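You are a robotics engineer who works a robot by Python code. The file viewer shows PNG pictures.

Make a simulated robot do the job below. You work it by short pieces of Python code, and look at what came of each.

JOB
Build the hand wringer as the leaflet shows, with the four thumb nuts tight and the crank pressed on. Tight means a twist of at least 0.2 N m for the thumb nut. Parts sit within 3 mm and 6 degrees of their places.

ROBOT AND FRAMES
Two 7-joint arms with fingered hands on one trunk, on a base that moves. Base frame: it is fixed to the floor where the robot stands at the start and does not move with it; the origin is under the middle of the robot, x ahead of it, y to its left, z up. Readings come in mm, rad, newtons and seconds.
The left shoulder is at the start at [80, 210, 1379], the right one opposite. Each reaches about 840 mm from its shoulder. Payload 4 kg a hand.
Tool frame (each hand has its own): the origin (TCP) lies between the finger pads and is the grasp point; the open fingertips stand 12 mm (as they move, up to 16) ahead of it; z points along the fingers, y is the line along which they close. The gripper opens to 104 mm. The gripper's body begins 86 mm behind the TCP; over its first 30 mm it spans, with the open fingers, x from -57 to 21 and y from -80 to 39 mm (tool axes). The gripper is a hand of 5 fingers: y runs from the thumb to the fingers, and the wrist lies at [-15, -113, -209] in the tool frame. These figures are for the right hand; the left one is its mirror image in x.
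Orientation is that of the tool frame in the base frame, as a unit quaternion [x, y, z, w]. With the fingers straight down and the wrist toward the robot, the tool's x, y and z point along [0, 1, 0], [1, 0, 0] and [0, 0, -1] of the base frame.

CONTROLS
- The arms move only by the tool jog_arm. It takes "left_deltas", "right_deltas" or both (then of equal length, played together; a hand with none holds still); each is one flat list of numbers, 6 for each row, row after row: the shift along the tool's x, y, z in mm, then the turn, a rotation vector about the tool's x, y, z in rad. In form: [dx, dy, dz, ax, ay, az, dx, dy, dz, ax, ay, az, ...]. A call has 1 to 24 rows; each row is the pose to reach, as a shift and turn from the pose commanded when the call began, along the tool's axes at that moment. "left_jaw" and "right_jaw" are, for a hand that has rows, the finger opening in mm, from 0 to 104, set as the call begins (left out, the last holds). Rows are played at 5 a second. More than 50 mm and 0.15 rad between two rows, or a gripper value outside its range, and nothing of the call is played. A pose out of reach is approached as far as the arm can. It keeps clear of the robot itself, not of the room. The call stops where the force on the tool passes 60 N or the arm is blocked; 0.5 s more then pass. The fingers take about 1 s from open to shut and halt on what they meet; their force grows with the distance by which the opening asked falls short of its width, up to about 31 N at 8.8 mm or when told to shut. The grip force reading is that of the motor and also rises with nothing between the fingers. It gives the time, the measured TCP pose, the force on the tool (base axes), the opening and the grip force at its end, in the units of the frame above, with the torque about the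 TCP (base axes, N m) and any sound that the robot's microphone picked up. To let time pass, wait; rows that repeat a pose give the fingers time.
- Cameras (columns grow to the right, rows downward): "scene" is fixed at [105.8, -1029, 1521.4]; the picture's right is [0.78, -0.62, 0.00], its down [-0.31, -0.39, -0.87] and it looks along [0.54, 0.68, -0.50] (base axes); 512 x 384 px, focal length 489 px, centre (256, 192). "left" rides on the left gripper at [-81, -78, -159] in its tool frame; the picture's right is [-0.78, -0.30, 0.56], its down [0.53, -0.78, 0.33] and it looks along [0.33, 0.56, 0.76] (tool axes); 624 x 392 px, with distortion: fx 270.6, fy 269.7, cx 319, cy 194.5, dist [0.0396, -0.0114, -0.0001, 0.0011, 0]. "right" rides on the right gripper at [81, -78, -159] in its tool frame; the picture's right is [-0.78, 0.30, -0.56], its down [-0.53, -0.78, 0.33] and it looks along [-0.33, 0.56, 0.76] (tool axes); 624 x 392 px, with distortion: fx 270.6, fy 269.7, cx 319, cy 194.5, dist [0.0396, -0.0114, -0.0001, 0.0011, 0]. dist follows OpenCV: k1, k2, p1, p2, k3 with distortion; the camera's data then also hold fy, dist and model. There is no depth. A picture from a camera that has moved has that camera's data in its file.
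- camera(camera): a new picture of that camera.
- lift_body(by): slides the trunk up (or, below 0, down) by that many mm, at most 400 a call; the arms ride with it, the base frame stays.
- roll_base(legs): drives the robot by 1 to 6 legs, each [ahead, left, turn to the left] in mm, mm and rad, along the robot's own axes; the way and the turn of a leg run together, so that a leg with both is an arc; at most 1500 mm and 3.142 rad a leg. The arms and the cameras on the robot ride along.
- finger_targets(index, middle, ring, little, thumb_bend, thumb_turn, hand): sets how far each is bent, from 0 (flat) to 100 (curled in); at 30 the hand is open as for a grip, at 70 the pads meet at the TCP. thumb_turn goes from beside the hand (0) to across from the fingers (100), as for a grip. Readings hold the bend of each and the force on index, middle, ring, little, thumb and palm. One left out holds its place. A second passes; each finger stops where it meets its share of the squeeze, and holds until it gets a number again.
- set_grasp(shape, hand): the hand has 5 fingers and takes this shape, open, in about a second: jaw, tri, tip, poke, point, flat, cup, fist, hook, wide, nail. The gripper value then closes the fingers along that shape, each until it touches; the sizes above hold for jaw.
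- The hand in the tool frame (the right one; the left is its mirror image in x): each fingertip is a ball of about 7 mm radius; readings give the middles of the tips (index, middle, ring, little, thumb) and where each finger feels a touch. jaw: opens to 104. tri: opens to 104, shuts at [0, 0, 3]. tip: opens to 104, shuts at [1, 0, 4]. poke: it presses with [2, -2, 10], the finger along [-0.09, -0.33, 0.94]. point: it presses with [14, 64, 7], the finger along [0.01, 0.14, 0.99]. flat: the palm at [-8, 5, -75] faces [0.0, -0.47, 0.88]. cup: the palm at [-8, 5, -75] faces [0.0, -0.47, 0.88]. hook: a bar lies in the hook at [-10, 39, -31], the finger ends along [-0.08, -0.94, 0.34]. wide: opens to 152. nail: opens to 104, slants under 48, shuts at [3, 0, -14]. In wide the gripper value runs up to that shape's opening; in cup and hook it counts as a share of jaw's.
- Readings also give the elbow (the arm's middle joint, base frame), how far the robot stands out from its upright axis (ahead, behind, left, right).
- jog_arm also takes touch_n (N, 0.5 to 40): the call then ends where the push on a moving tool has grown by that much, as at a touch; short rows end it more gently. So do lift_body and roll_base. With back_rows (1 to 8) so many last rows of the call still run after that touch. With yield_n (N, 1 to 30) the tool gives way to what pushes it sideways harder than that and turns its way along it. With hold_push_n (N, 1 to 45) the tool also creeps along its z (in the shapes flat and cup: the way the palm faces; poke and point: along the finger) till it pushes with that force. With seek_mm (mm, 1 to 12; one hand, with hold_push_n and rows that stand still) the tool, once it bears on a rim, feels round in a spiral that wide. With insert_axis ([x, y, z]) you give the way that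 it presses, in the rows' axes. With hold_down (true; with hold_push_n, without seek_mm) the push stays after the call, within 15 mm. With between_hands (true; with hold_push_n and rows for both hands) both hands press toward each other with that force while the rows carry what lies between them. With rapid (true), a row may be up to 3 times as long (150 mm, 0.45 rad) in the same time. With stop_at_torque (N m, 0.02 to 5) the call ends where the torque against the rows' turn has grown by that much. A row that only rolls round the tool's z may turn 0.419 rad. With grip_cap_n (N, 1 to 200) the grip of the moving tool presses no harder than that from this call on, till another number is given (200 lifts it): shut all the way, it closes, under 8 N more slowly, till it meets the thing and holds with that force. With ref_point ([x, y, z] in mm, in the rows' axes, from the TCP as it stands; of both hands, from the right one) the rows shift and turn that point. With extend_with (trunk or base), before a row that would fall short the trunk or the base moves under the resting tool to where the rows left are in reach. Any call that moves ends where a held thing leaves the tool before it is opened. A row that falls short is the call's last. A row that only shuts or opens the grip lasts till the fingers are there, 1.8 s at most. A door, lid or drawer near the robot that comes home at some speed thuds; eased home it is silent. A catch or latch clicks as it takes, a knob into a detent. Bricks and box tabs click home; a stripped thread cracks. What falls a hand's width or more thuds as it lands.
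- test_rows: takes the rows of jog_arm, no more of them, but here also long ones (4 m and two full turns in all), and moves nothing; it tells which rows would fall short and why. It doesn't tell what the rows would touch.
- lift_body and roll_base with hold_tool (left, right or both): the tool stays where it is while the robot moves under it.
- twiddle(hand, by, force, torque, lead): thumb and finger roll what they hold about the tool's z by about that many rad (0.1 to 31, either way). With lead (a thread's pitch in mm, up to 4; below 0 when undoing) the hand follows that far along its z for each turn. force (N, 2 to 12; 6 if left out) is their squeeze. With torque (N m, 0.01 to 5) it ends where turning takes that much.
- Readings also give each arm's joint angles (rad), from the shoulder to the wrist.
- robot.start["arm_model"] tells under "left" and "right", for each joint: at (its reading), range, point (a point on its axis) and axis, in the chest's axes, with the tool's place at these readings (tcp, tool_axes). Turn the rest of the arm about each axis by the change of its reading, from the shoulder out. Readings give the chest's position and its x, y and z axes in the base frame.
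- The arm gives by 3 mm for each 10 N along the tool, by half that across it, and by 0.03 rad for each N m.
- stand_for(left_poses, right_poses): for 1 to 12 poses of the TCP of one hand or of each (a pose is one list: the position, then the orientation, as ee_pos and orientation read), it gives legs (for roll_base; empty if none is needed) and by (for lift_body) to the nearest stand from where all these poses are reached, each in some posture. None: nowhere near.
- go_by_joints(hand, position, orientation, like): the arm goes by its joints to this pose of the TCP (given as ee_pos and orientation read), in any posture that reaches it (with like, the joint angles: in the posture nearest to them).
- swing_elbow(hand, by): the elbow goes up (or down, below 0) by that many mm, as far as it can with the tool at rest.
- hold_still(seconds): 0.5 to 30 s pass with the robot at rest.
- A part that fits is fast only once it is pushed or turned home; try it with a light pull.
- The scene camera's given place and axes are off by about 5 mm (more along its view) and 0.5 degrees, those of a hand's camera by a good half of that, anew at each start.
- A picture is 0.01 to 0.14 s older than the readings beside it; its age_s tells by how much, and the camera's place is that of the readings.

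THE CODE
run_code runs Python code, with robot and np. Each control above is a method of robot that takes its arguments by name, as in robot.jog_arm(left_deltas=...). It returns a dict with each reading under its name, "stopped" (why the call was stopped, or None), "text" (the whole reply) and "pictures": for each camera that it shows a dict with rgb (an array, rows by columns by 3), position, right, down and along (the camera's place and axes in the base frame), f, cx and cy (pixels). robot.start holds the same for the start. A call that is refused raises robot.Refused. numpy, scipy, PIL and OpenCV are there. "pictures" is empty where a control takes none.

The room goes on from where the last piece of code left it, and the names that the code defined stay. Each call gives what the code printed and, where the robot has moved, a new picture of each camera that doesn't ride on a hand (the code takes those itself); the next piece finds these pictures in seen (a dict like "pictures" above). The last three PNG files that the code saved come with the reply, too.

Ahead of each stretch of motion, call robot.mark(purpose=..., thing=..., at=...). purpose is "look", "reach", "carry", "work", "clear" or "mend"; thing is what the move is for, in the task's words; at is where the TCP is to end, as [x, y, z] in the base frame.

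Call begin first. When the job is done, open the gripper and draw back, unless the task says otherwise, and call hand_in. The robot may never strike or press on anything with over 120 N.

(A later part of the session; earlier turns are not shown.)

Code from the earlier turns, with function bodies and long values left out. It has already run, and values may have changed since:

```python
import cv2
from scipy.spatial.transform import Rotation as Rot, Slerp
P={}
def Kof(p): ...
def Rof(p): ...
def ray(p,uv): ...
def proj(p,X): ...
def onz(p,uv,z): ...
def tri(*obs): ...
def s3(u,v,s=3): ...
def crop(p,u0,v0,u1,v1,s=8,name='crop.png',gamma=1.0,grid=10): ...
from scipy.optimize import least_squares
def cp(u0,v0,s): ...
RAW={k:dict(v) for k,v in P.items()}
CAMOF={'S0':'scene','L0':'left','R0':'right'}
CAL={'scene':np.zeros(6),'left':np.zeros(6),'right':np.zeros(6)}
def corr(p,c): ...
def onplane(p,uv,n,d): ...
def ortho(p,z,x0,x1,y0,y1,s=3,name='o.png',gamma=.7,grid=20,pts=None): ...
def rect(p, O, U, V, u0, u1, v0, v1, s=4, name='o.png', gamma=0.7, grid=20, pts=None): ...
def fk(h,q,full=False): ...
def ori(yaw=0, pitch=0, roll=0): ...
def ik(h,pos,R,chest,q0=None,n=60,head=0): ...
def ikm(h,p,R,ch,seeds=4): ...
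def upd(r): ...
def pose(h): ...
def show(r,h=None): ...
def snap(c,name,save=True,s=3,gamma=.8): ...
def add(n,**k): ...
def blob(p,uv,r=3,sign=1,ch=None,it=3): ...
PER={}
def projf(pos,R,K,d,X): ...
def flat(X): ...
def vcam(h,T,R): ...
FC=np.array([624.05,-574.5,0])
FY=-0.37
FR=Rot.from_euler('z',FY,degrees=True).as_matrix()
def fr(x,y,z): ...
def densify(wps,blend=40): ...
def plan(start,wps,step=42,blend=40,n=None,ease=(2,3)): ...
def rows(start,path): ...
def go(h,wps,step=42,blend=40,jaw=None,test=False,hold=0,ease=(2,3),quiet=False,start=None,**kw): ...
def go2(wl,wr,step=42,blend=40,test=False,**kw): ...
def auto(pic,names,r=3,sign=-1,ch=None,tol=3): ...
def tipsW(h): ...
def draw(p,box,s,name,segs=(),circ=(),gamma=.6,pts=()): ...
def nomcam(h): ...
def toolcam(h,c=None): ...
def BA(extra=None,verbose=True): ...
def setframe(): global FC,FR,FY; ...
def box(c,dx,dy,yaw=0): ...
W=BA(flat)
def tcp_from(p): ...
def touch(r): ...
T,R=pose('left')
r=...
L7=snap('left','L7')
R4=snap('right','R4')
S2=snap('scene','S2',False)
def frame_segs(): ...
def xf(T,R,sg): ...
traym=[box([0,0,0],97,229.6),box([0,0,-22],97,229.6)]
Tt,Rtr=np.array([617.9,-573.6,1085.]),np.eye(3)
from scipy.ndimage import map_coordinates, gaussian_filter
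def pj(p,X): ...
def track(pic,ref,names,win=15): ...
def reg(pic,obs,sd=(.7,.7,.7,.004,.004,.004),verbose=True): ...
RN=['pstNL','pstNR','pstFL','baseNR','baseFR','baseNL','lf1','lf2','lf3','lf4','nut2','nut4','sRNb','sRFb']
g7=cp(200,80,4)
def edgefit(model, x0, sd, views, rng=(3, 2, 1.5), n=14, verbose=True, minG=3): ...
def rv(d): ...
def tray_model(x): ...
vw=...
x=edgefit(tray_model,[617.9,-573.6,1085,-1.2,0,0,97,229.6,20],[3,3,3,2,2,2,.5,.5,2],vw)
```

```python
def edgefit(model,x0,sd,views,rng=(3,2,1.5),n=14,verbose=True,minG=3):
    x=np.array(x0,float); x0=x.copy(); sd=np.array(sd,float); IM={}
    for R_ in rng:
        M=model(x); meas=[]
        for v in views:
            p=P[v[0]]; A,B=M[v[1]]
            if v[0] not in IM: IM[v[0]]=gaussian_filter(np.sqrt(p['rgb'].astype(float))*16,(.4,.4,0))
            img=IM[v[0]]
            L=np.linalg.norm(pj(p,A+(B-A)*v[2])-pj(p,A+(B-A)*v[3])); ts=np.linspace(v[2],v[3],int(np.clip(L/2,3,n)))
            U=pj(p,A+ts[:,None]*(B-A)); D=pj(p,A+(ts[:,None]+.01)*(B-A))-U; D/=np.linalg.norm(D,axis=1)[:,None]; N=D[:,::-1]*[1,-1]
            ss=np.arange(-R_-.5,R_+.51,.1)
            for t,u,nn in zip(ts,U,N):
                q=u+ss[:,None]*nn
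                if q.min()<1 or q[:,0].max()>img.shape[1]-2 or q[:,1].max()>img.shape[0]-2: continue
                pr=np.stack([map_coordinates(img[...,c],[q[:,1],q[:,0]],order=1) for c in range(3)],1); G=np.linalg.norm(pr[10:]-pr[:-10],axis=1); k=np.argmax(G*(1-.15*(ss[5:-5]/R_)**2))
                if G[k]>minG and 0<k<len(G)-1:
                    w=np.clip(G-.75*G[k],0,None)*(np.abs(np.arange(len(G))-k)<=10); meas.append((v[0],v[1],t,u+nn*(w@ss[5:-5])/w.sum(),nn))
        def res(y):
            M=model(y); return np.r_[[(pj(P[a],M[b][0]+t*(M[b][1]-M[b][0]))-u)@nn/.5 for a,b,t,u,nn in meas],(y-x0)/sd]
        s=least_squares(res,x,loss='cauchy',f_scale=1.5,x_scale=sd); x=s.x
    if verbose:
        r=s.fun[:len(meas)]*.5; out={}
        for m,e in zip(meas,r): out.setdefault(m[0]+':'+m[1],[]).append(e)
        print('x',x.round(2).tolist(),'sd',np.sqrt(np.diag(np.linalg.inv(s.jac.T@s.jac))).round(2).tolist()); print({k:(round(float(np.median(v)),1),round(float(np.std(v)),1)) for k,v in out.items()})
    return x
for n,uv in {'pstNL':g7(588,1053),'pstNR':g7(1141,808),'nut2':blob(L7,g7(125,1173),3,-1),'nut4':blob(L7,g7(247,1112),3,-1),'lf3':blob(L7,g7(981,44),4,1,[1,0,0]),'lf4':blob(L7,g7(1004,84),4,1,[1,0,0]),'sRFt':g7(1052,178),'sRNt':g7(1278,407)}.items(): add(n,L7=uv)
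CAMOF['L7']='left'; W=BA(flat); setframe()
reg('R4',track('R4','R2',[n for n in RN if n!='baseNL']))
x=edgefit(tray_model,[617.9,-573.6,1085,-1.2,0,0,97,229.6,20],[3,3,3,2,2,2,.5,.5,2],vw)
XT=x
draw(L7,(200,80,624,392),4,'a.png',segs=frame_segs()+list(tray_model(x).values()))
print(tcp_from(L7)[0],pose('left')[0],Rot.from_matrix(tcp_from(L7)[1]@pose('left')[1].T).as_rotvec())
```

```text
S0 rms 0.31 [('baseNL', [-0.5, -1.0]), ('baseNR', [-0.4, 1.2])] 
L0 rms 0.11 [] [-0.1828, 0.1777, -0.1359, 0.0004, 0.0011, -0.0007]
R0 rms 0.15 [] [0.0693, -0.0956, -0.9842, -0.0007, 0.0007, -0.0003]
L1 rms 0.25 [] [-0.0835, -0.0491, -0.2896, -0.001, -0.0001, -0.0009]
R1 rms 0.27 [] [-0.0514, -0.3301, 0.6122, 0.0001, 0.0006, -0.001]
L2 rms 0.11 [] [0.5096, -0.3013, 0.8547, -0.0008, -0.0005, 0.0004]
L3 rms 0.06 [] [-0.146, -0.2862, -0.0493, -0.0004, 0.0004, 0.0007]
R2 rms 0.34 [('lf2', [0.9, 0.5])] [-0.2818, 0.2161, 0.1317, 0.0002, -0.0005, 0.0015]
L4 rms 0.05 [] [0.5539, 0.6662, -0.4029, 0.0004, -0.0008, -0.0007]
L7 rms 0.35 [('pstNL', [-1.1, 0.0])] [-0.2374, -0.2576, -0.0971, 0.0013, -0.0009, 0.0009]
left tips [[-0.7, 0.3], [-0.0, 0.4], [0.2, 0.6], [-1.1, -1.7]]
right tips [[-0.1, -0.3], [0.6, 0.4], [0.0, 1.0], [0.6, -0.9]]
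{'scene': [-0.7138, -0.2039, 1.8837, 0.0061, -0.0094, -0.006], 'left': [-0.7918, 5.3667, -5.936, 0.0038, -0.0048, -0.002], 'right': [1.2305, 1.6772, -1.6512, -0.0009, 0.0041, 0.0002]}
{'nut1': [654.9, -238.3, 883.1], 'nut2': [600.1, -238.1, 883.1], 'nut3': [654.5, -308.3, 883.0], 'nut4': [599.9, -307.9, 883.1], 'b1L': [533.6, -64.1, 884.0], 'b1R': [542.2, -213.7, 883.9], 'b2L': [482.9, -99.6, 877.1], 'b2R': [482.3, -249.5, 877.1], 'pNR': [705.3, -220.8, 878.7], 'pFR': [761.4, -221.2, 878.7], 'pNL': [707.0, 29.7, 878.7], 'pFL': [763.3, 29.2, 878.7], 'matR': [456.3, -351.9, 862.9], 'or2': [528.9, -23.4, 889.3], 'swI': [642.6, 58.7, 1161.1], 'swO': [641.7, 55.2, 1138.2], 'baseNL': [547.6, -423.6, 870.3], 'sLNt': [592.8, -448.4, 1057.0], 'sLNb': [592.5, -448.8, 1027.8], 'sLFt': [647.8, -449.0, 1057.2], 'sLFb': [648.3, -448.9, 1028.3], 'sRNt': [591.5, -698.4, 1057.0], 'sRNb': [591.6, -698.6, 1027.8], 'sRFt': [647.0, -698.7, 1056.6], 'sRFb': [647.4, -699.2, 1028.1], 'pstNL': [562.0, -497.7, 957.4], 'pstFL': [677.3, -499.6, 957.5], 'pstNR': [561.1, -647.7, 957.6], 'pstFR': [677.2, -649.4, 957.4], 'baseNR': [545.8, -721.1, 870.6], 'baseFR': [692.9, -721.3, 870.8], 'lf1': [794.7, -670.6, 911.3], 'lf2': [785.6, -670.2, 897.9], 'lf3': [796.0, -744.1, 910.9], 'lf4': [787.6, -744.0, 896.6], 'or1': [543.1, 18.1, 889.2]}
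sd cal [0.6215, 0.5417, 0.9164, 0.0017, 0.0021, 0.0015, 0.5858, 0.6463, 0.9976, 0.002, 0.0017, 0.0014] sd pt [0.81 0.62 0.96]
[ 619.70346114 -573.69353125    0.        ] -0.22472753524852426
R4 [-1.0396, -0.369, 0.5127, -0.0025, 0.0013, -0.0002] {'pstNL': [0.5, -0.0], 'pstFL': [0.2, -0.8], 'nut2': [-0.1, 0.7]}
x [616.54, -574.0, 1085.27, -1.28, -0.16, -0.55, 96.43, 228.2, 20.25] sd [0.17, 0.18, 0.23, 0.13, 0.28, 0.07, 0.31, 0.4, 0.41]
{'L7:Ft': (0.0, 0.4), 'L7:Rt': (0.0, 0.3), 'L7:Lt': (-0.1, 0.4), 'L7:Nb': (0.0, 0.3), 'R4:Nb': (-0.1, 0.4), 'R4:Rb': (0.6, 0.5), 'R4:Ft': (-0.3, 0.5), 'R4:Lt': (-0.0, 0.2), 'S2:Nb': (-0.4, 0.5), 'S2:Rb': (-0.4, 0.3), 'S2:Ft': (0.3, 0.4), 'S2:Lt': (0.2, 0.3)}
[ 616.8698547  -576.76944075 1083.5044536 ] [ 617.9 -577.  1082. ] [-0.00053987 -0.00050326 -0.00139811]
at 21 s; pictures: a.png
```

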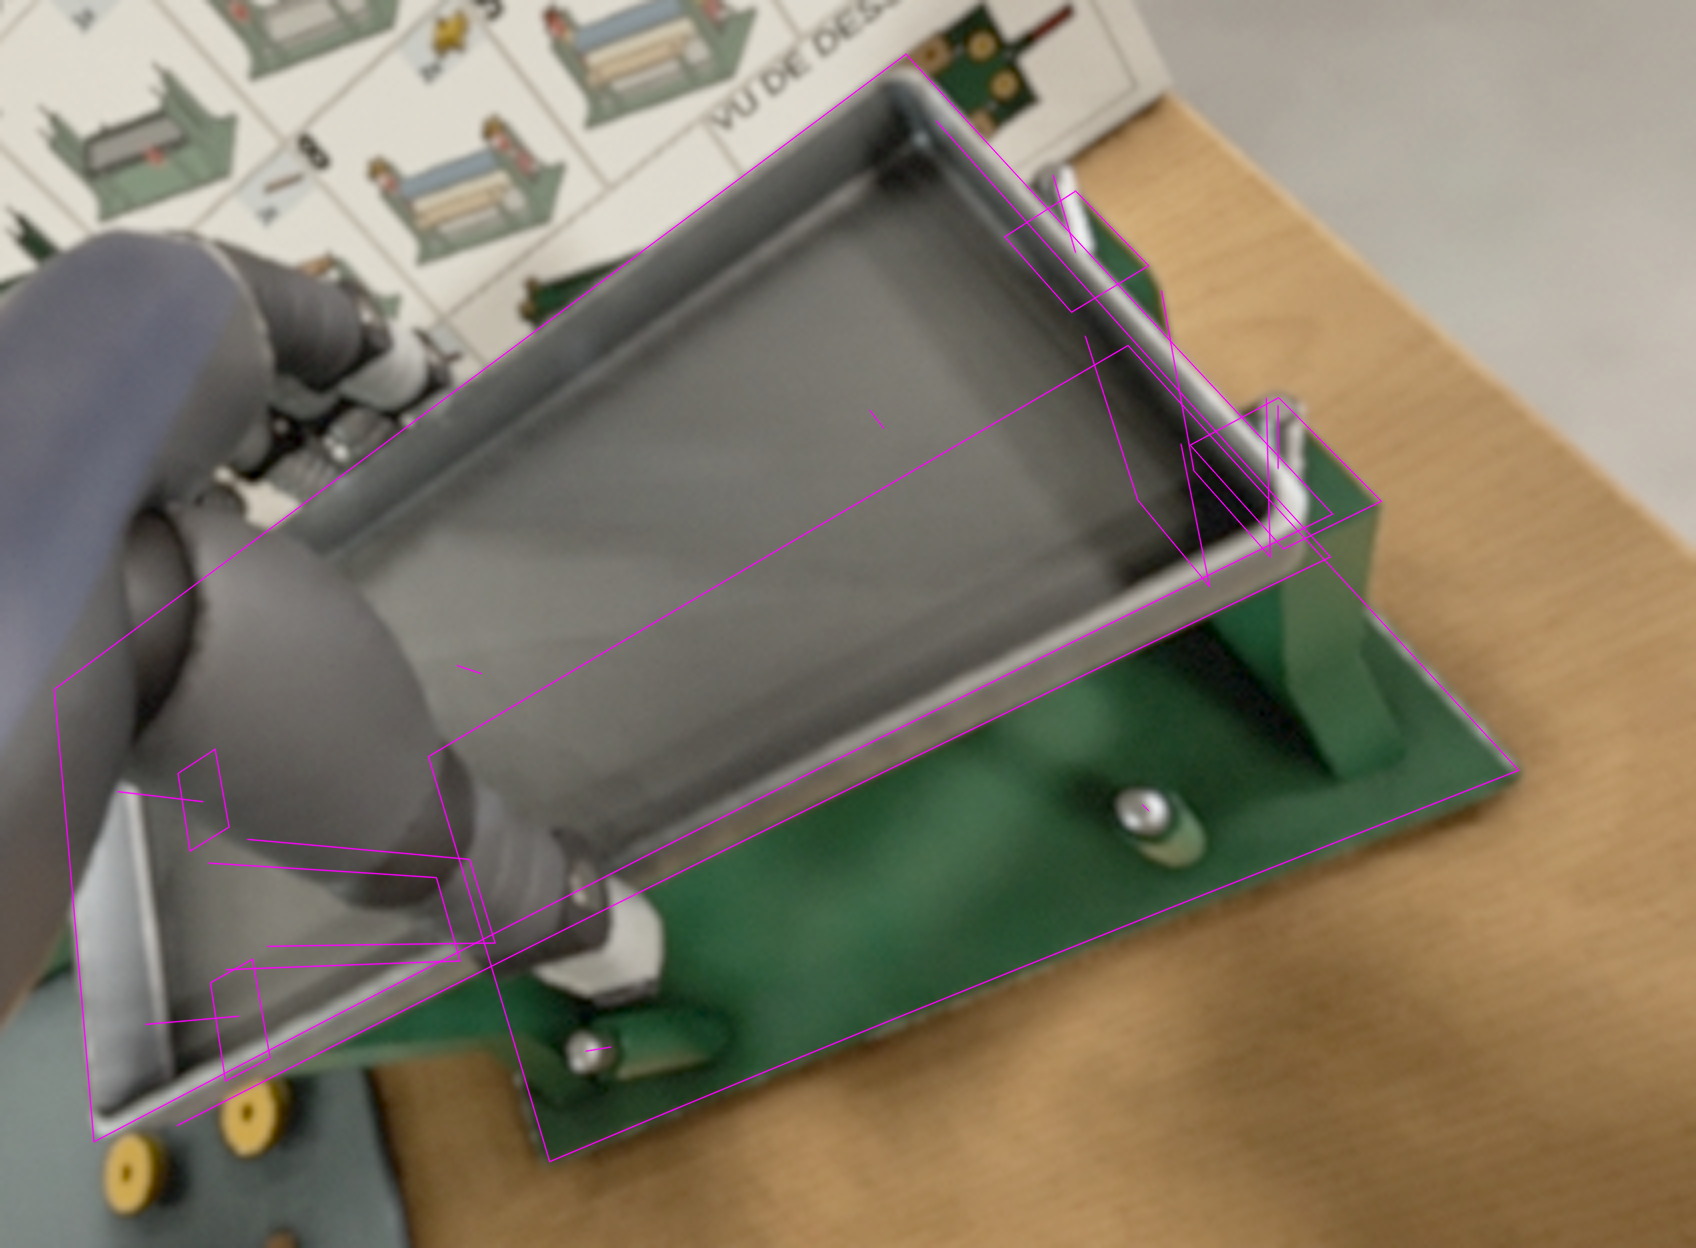

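```python
def moved(T,R,To,Ro,Tn,Rn):
    # hand pose that takes an object from (To,Ro) to (Tn,Rn)
    D=Rn@Ro.T; return np.array(Tn,float)+D@(T-np.array(To,float)),D@R
T,R=tcp_from(L7); s0=(T,R)
To,Ro=XT[:3],rv(XT[3:6])
w=[moved(T,R,To,Ro,fr(0,0,1072),FR)+(8,),moved(T,R,To,Ro,fr(0,0,985),FR)]
r=go('left',w,step=18,start=s0)
L8=snap('left','L8',False);R5=snap('right','R5',False);S3=snap('scene','S3',False)
reg('R5',track('R5','R2',['pstNL','pstNR','baseNR','baseFR','lf1','lf2','lf3','lf4','nut2','nut4','sRNb','sRFb']))
x=XT.copy(); x[:6]=np.r_[fr(0,0,985),0,0,FY]
draw(L8,(200,0,624,392),4,'a.png',segs=frame_segs()+list(tray_model(x).values()))
draw(R5,(70,40,290,295),6,'b.png',segs=frame_segs()+list(tray_model(x).values()))
```

```text
t 22.9 stopped: None
  left pos [619.0, -576.8, 982.1] F [-0.2, -0.8, -2.7] T [-0.03, -0.02, 0.04] w 92.1 gf 14.0 ff [7.7, 3.2, 2.3, 0.1, 12.7, 0.0] elbow [324.5, -378.4, 1042.1]
  err [-1.  -0.4 -1.1] [0.05 0.02 0.08]
R5 [-0.8785, -0.9718, 0.3234, -0.0015, 0.0011, -0.0002] {'sRNb': [-12.5, 52.4]}
at 23 s; pictures: scene, a.png, b.png
```

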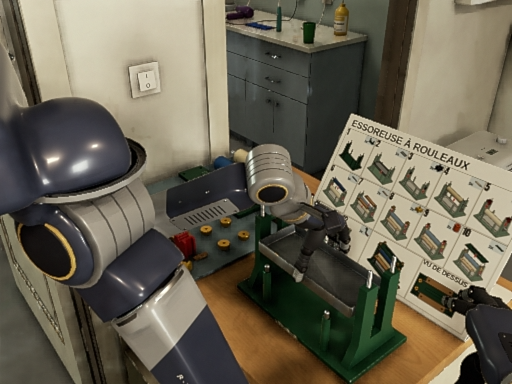

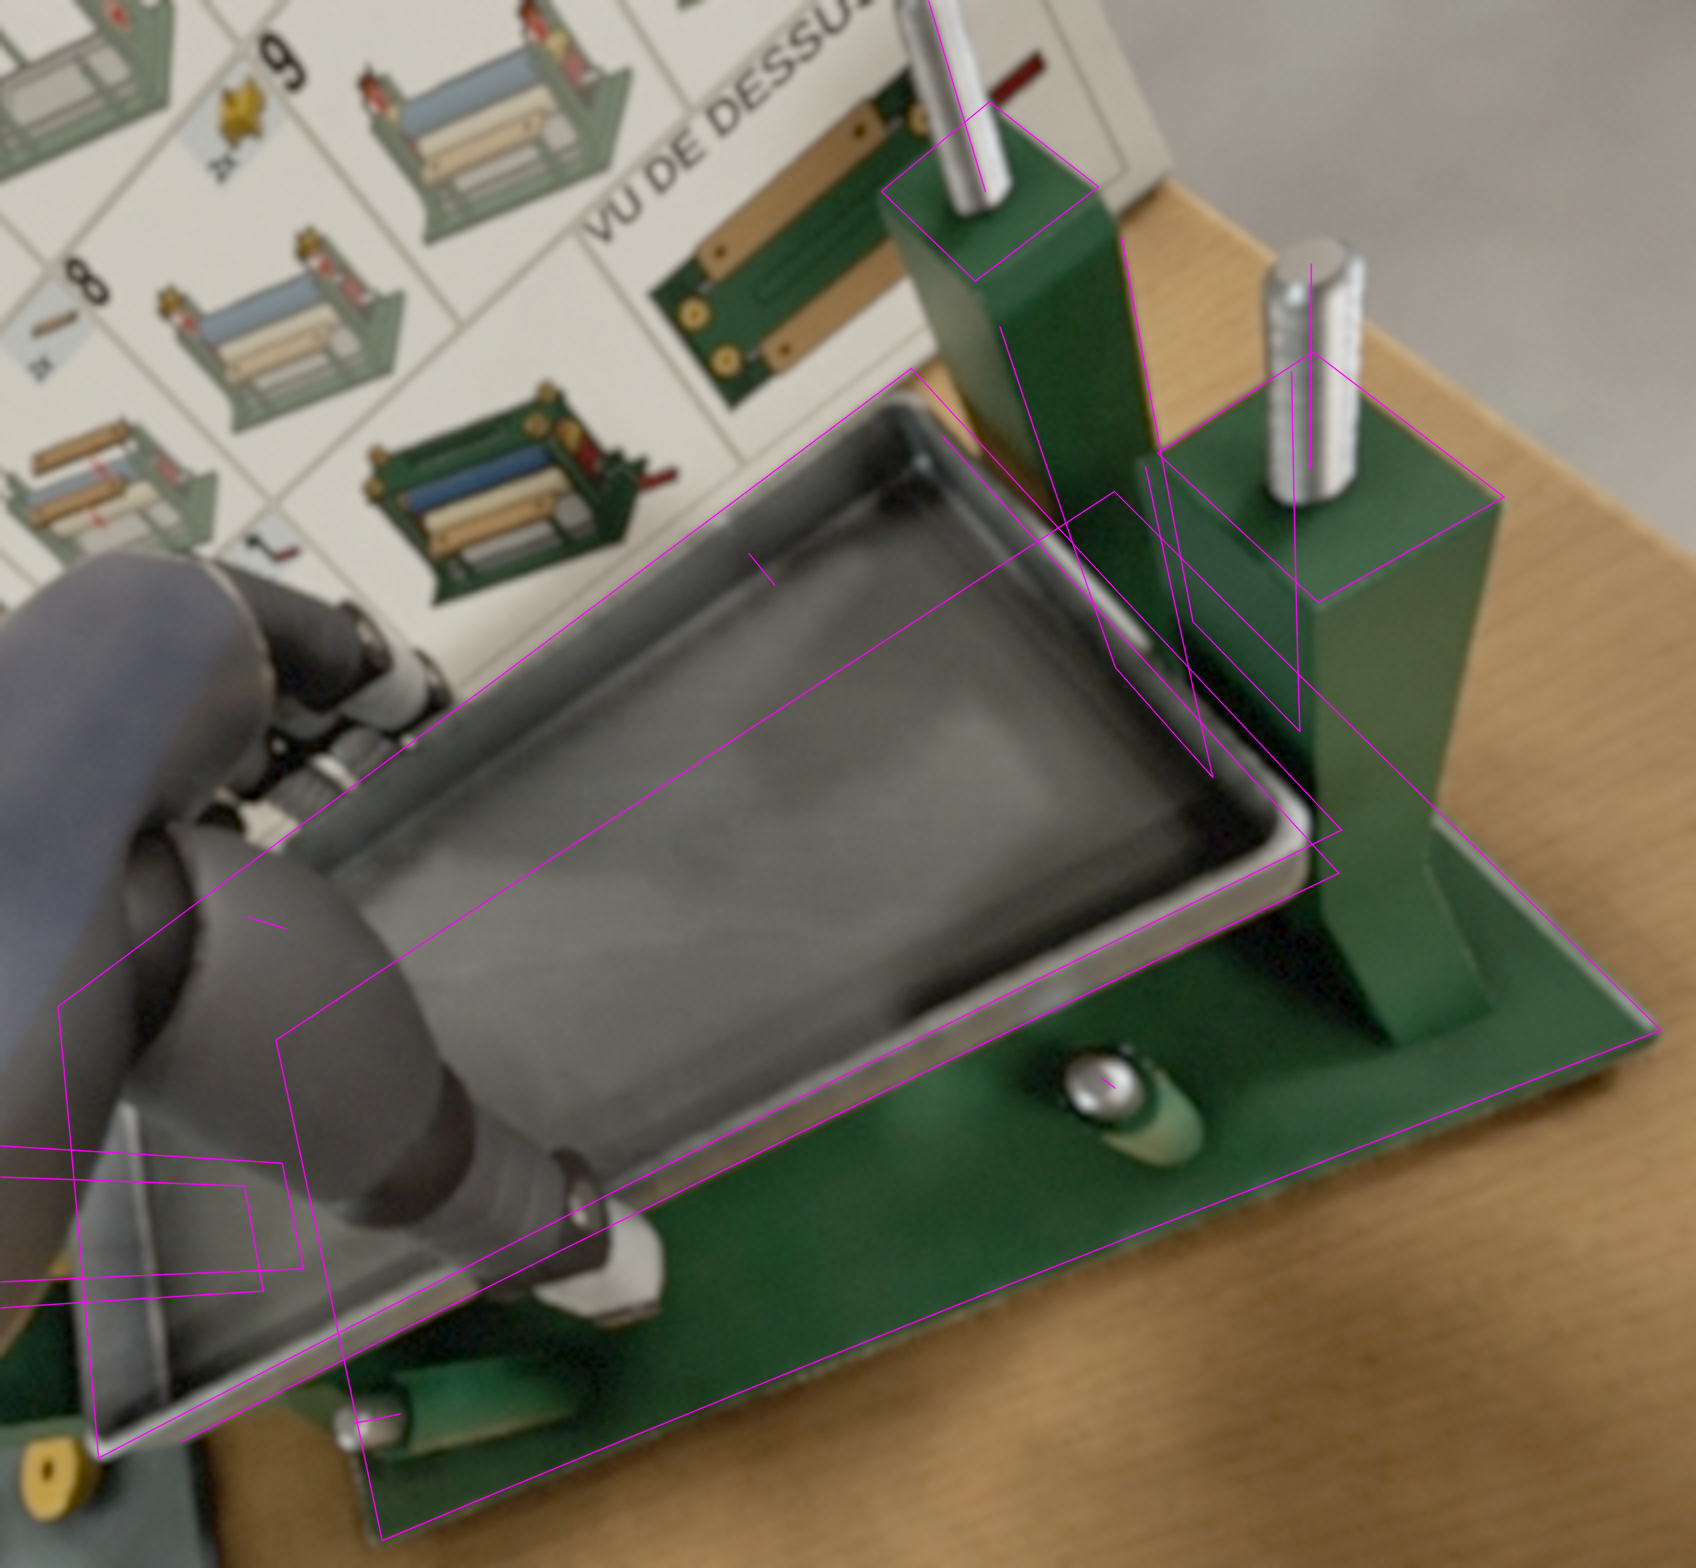

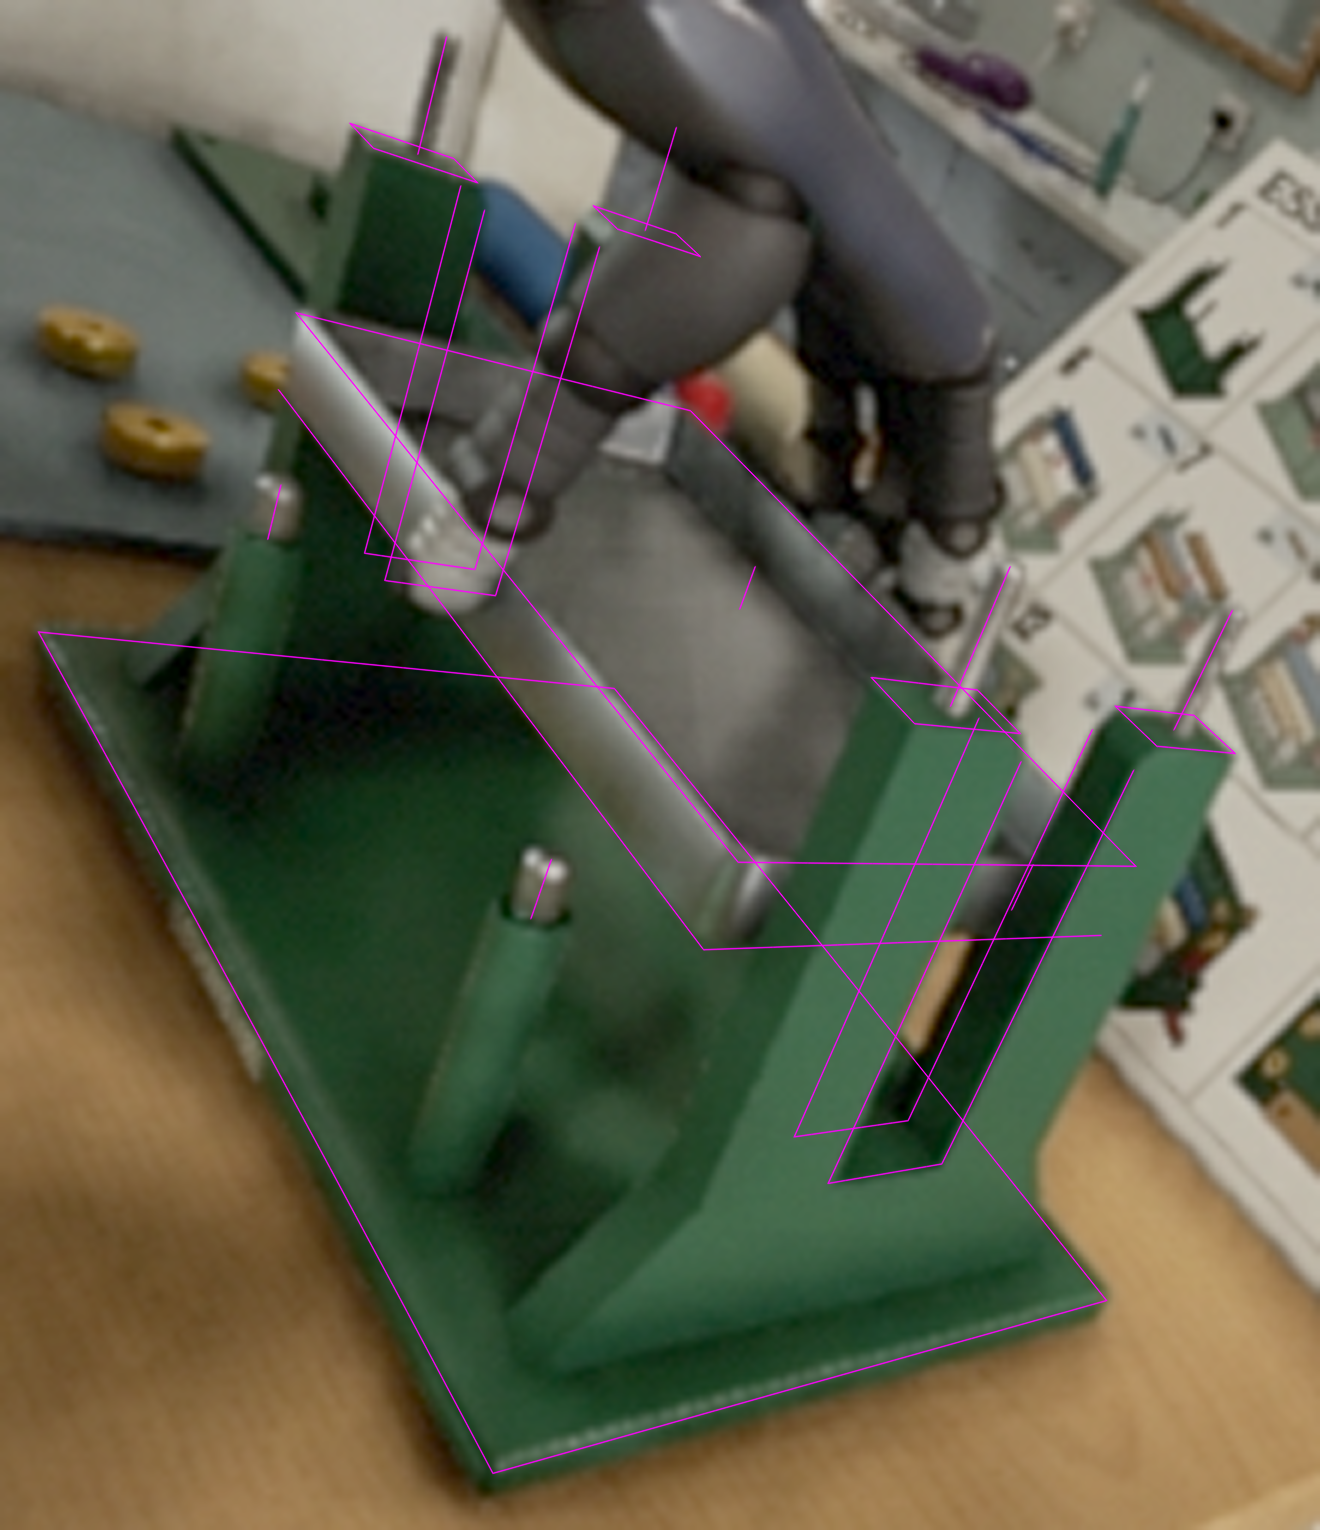

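```python
T,R=pose('left')
r=go('left',[(T+[.8,0,-10],R,5),(T+[.8,0,-84],R)],step=18,ease=(2,1))
T,R=pose('left')
r=go('left',[(T+[0,0,-15],R)],step=3,touch_n=3,ease=(0,0)); touch(r)
L9=snap('left','L9',False);R6=snap('right','R6',False);S4=snap('scene','S4',False)
reg('R6',track('R6','R2',['pstNL','pstNR','baseNR','baseFR','lf1','lf2','lf3','lf4','nut2','nut4','sRFb']))
x=XT.copy(); x[:6]=np.r_[fr(0,0,891),0,0,FY]
draw(L9,(200,0,624,392),4,'a.png',segs=frame_segs()+list(tray_model(x).values()))
draw(R6,(70,40,290,295),6,'b.png',segs=frame_segs()+list(tray_model(x).values()))
```

```text
t 24.7 stopped: None
  left pos [622.6, -576.7, 897.8] F [-0.4, 0.1, -2.4] T [0.0, -0.01, 0.01] w 92.1 gf 14.1 ff [7.8, 3.2, 2.2, 0.0, 12.7, 0.1] elbow [310.6, -354.7, 1019.5]
  err [ 2.8  0.1 -0.3] [0. 0. 0.]
t 26.1 stopped: stopped in row 4 (left hand): the force on the tool changed by as much as was asked; the commanded pose now lies on the row's line, as far along as the tool got
  left pos [621.1, -576.6, 892.7] F [-0.2, 0.1, -1.5] T [-0.02, 0.01, 0.0] w 91.9 gf 14.2 ff [7.7, 3.2, 2.2, 0.0, 12.8, 0.0] elbow [313.7, -350.0, 1020.1]
  err [-1.5  0.1  9.9] [0. 0. 0.]
   ['left_touch: [[-5.9, 48.3, -2.2], [11.5, 46.3, 4.6], [28.1, 47.6, 0.8], -, [0.5, -49.1, -3.5]]'] 
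R6 [-0.628, -0.5433, 0.391, -0.0017, 0.0012, -0.0007] {'nut4': [0.5, -0.2]}
at 26 s; pictures: scene, a.png, b.png
```

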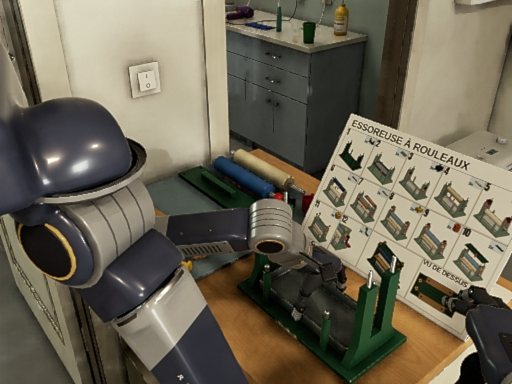

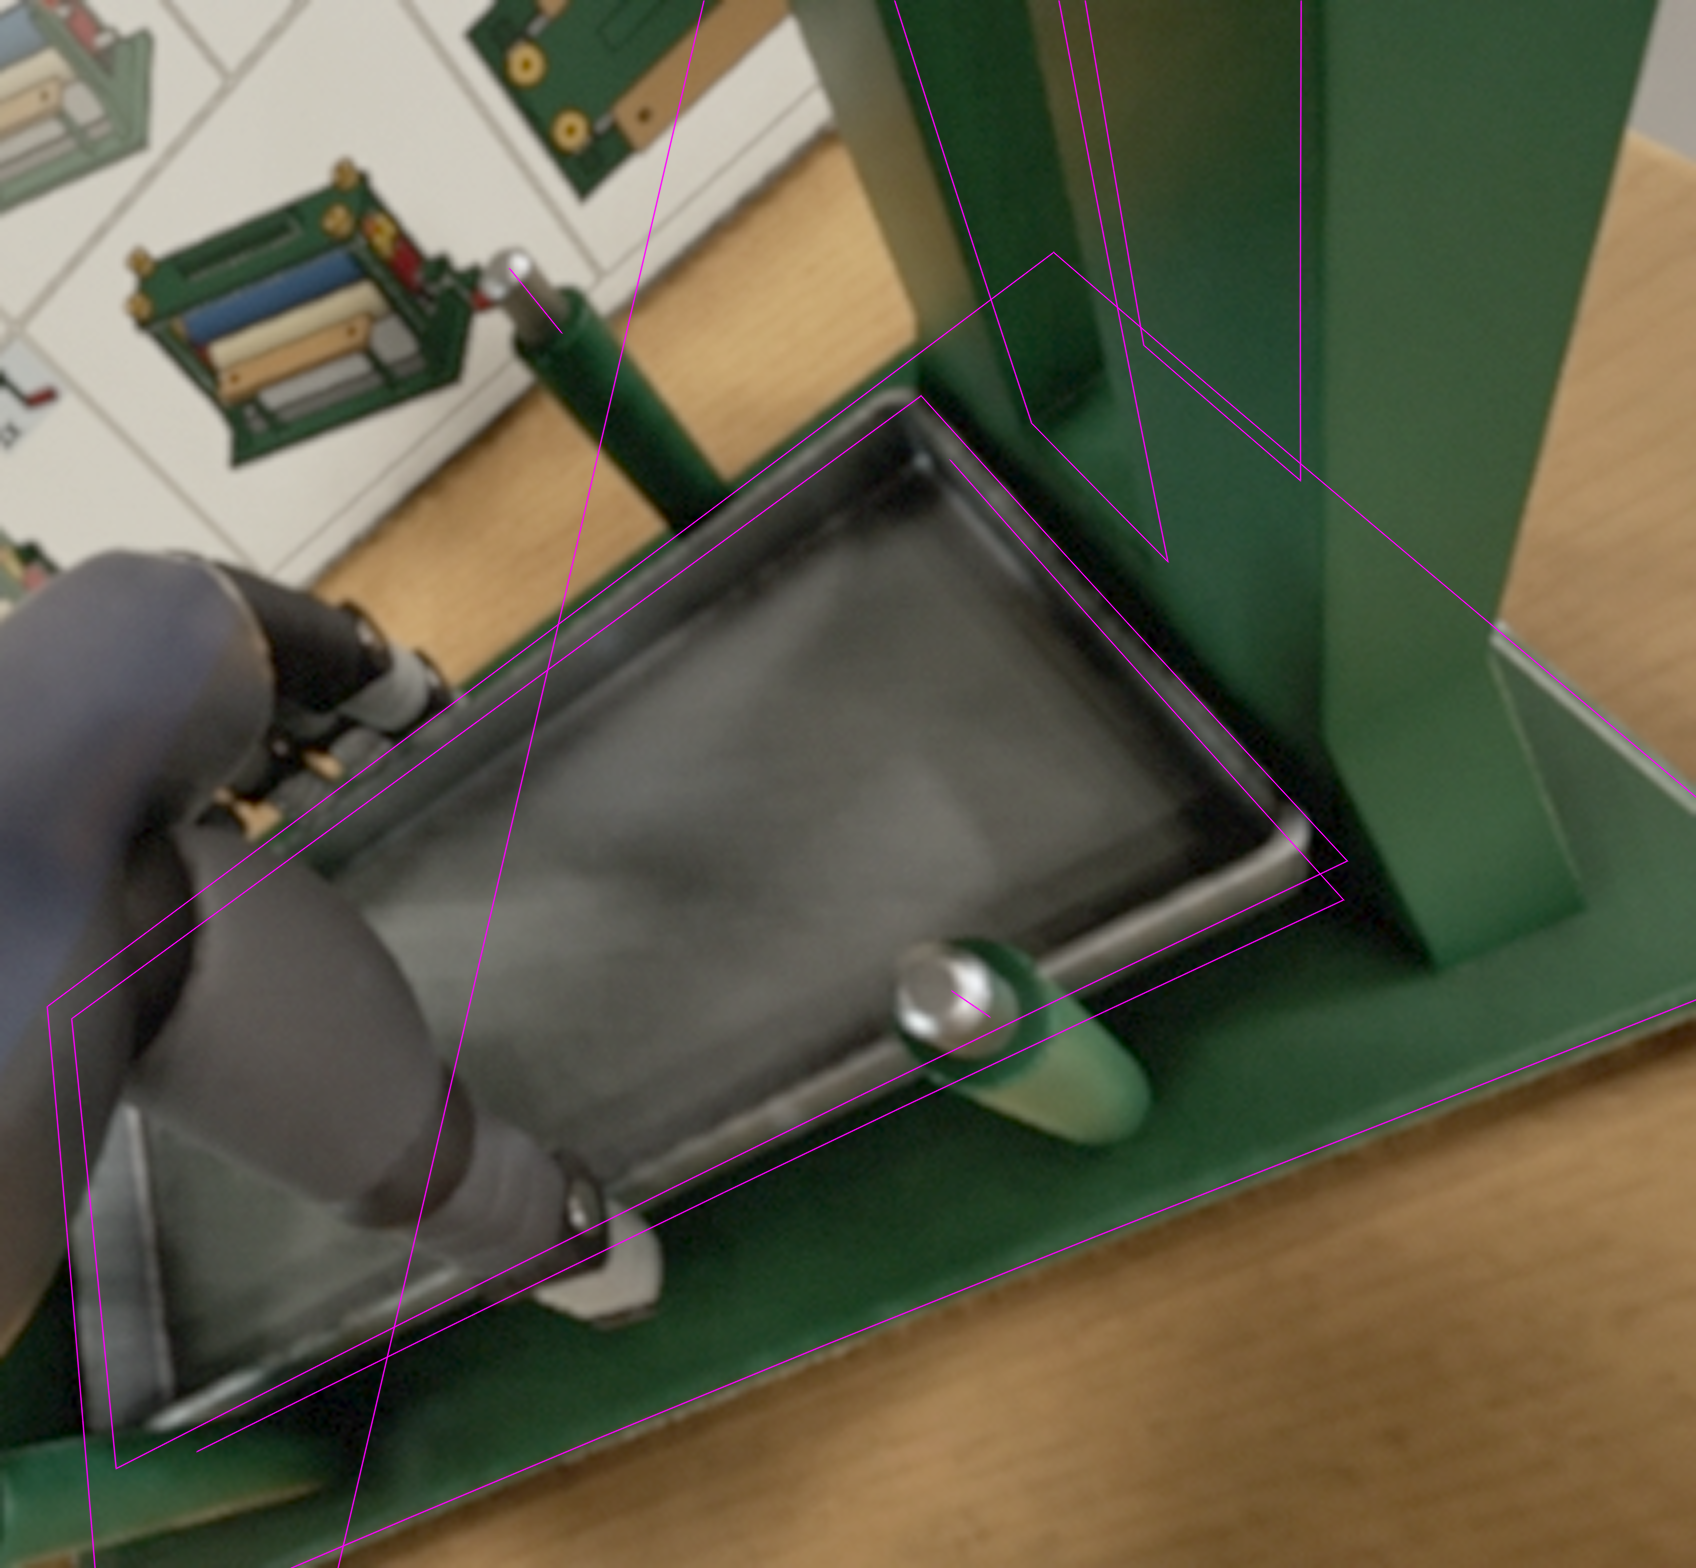

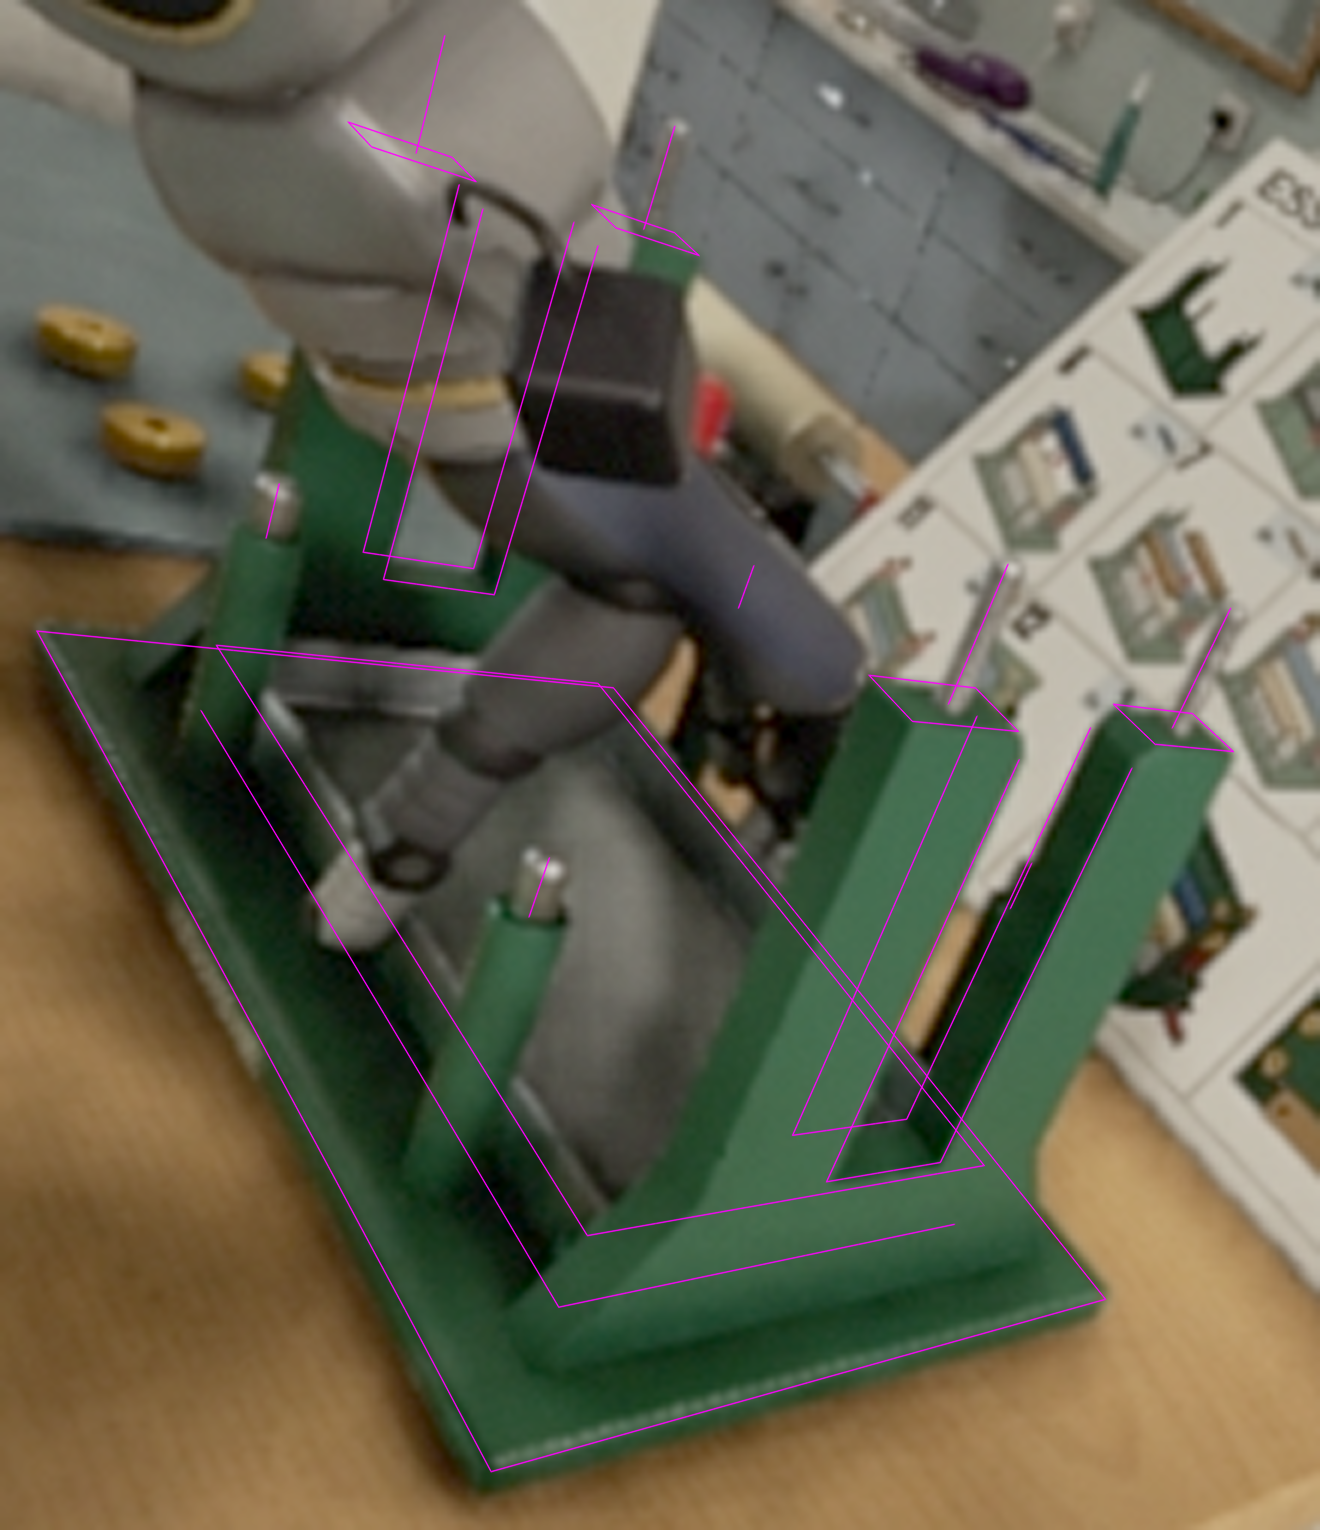

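```python
g8=cp(200,0,4)
for n,uv in {'sRNt':g8(1311,264),'sRNb':g8(1311,476),'sRFb':g8(982,192),'pstNR':g8(1098,1082),'lf1':blob(L8,g8(693,313),5,1,[1,0,0]),'lf2':blob(L8,g8(726,360),5,1,[1,0,0]),'nut4':blob(L8,g8(47,1469),3,-1)}.items(): add(n,L8=uv)
for n,uv in {'pstNR':g8(935,986),'pstFR':g8(508,270),'lf1':blob(L9,g8(525,64),6,1,[1,0,0]),'lf2':blob(L9,g8(570,131),6,1,[1,0,0])}.items(): add(n,L9=uv)
CAMOF.update(L8='left',L9='left'); W=BA(flat); setframe()
reg('R6',track('R6','R2',['pstNL','pstNR','baseNR','baseFR','lf1','lf2','lf3','lf4','nut2','nut4','sRFb']))
vw=[('L9','Ft',.6,.95),('L9','Rt',.15,.9),('L9','Lt',.1,.35),('L9','Nt',.62,.75),('L9','Nt',.87,.95),('R6','Lt',.15,.5)]
x=edgefit(tray_model,np.r_[fr(1.5,0,894),0,0,FY,96.4,228.2,20.3],[3,3,1,.5,.3,1,.2,.2,.1],vw)
print(FR.T@(x[:3]-FC))
draw(L9,(200,0,624,392),4,'a.png',segs=frame_segs()+list(tray_model(x).values()))
print(tcp_from(L9)[0],pose('left')[0])
```

```text
S0 rms 0.3 [('baseNL', [-0.5, -1.0]), ('baseNR', [-0.4, 1.2])] 
L0 rms 0.11 [] [-0.1117, 0.2283, -0.0953, 0.0006, 0.001, -0.0008]
R0 rms 0.15 [] [0.0823, -0.048, -0.9851, -0.0006, 0.0006, -0.0004]
L1 rms 0.28 [] [-0.1791, 0.0392, -0.1276, -0.001, 0.0002, -0.001]
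R1 rms 0.31 [] [-0.0731, -0.386, 0.5979, -0.0001, 0.0006, -0.0011]
L2 rms 0.11 [] [0.4785, -0.2629, 0.819, -0.0007, -0.0004, 0.0004]
L3 rms 0.06 [] [-0.2084, -0.3344, -0.0465, -0.0005, 0.0005, 0.0007]
R2 rms 0.38 [('sLFt', [-0.7, 0.5]), ('lf2', [1.0, 0.6])] [-0.2434, 0.2557, 0.1537, 0.0001, -0.0005, 0.0018]
L4 rms 0.05 [] [0.4782, 0.5518, -0.3683, 0.0003, -0.0007, -0.0006]
L7 rms 0.34 [('pstNL', [-1.1, 0.0])] [-0.2577, -0.4424, 0.0422, 0.0015, -0.0004, 0.0009]
L8 rms 0.14 [] [-0.0948, -0.2182, 0.3837, -0.0002, -0.0007, 0.0005]
L9 rms 0.13 [] [0.2504, 0.3771, -0.9322, -0.0001, -0.0002, -0.0003]
left tips [[-0.6, 0.3], [0.1, 0.4], [0.2, 0.6], [-1.3, -1.9]]
right tips [[-0.1, -0.3], [0.6, 0.3], [0.0, 1.0], [0.5, -0.8]]
{'scene': [-0.8209, 0.8242, 1.9547, 0.0049, -0.0095, -0.0048], 'left': [-0.6545, 5.5513, -6.2064, 0.003, -0.0041, -0.001], 'right': [1.161, 2.0383, -1.4432, -0.0024, 0.0037, 0.0004]}
{'nut1': [655.0, -238.4, 883.5], 'nut2': [600.2, -238.2, 883.4], 'nut3': [654.6, -308.3, 883.4], 'nut4': [600.0, -308.0, 883.5], 'b1L': [533.6, -64.3, 884.2], 'b1R': [542.3, -213.8, 884.1], 'b2L': [483.0, -99.8, 877.2], 'b2R': [482.5, -249.6, 877.2], 'pNR': [705.3, -220.8, 879.2], 'pFR': [761.4, -221.2, 879.1], 'pNL': [706.9, 29.6, 879.1], 'pFL': [763.2, 29.1, 879.2], 'matR': [456.6, -352.1, 862.9], 'or2': [528.9, -23.6, 889.4], 'swI': [642.1, 58.6, 1161.4], 'swO': [641.3, 55.0, 1138.5], 'baseNL': [547.9, -423.6, 870.4], 'sLNt': [592.8, -448.3, 1057.1], 'sLNb': [592.6, -448.7, 1027.6], 'sLFt': [647.9, -448.8, 1057.3], 'sLFb': [648.4, -448.8, 1028.2], 'sRNt': [591.6, -698.5, 1057.2], 'sRNb': [591.5, -698.5, 1027.6], 'sRFt': [647.2, -698.6, 1056.7], 'sRFb': [647.7, -698.8, 1027.9], 'pstNL': [562.2, -497.6, 957.4], 'pstFL': [677.6, -499.4, 957.6], 'pstNR': [561.5, -647.9, 957.7], 'pstFR':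 [677.2, -649.1, 957.5], 'baseNR': [546.2, -721.1, 870.7], 'baseFR': [693.4, -721.2, 871.0], 'lf1': [795.1, -670.4, 911.8], 'lf2': [786.1, -670.2, 898.0], 'lf3': [796.4, -743.9, 911.2], 'lf4': [788.0, -743.8, 896.9], 'or1': [543.1, 17.9, 889.3]}
sd cal [0.5275, 0.4988, 0.8779, 0.0016, 0.0016, 0.0013, 0.5748, 0.6108, 0.9561, 0.0018, 0.0017, 0.0014] sd pt [0.77 0.61 0.9 ]
[ 619.85334529 -573.58803539    0.        ] -0.20233979177557354
R6 [-0.6052, -0.5193, 0.406, -0.0018, 0.0012, -0.0004] {'nut4': [0.5, -0.2]}
x [622.14, -573.74, 895.17, 0.7, 0.77, 0.51, 96.25, 228.33, 20.3] sd [0.26, 0.24, 0.4, 0.37, 0.51, 0.15, 0.28, 0.26, 0.1]
{'L9:Ft': (0.1, 0.1), 'L9:Rt': (0.1, 0.8), 'L9:Lt': (-0.1, 0.3), 'L9:Nt': (-0.0, 0.3), 'R6:Lt': (0.3, 0.2)}
[ 2.28773359e+00 -1.41843407e-01  8.95173480e+02]
[ 621.34752039 -576.66823263  894.06486295] [ 621.1 -576.6  892.7]
at 26 s; pictures: a.png
```

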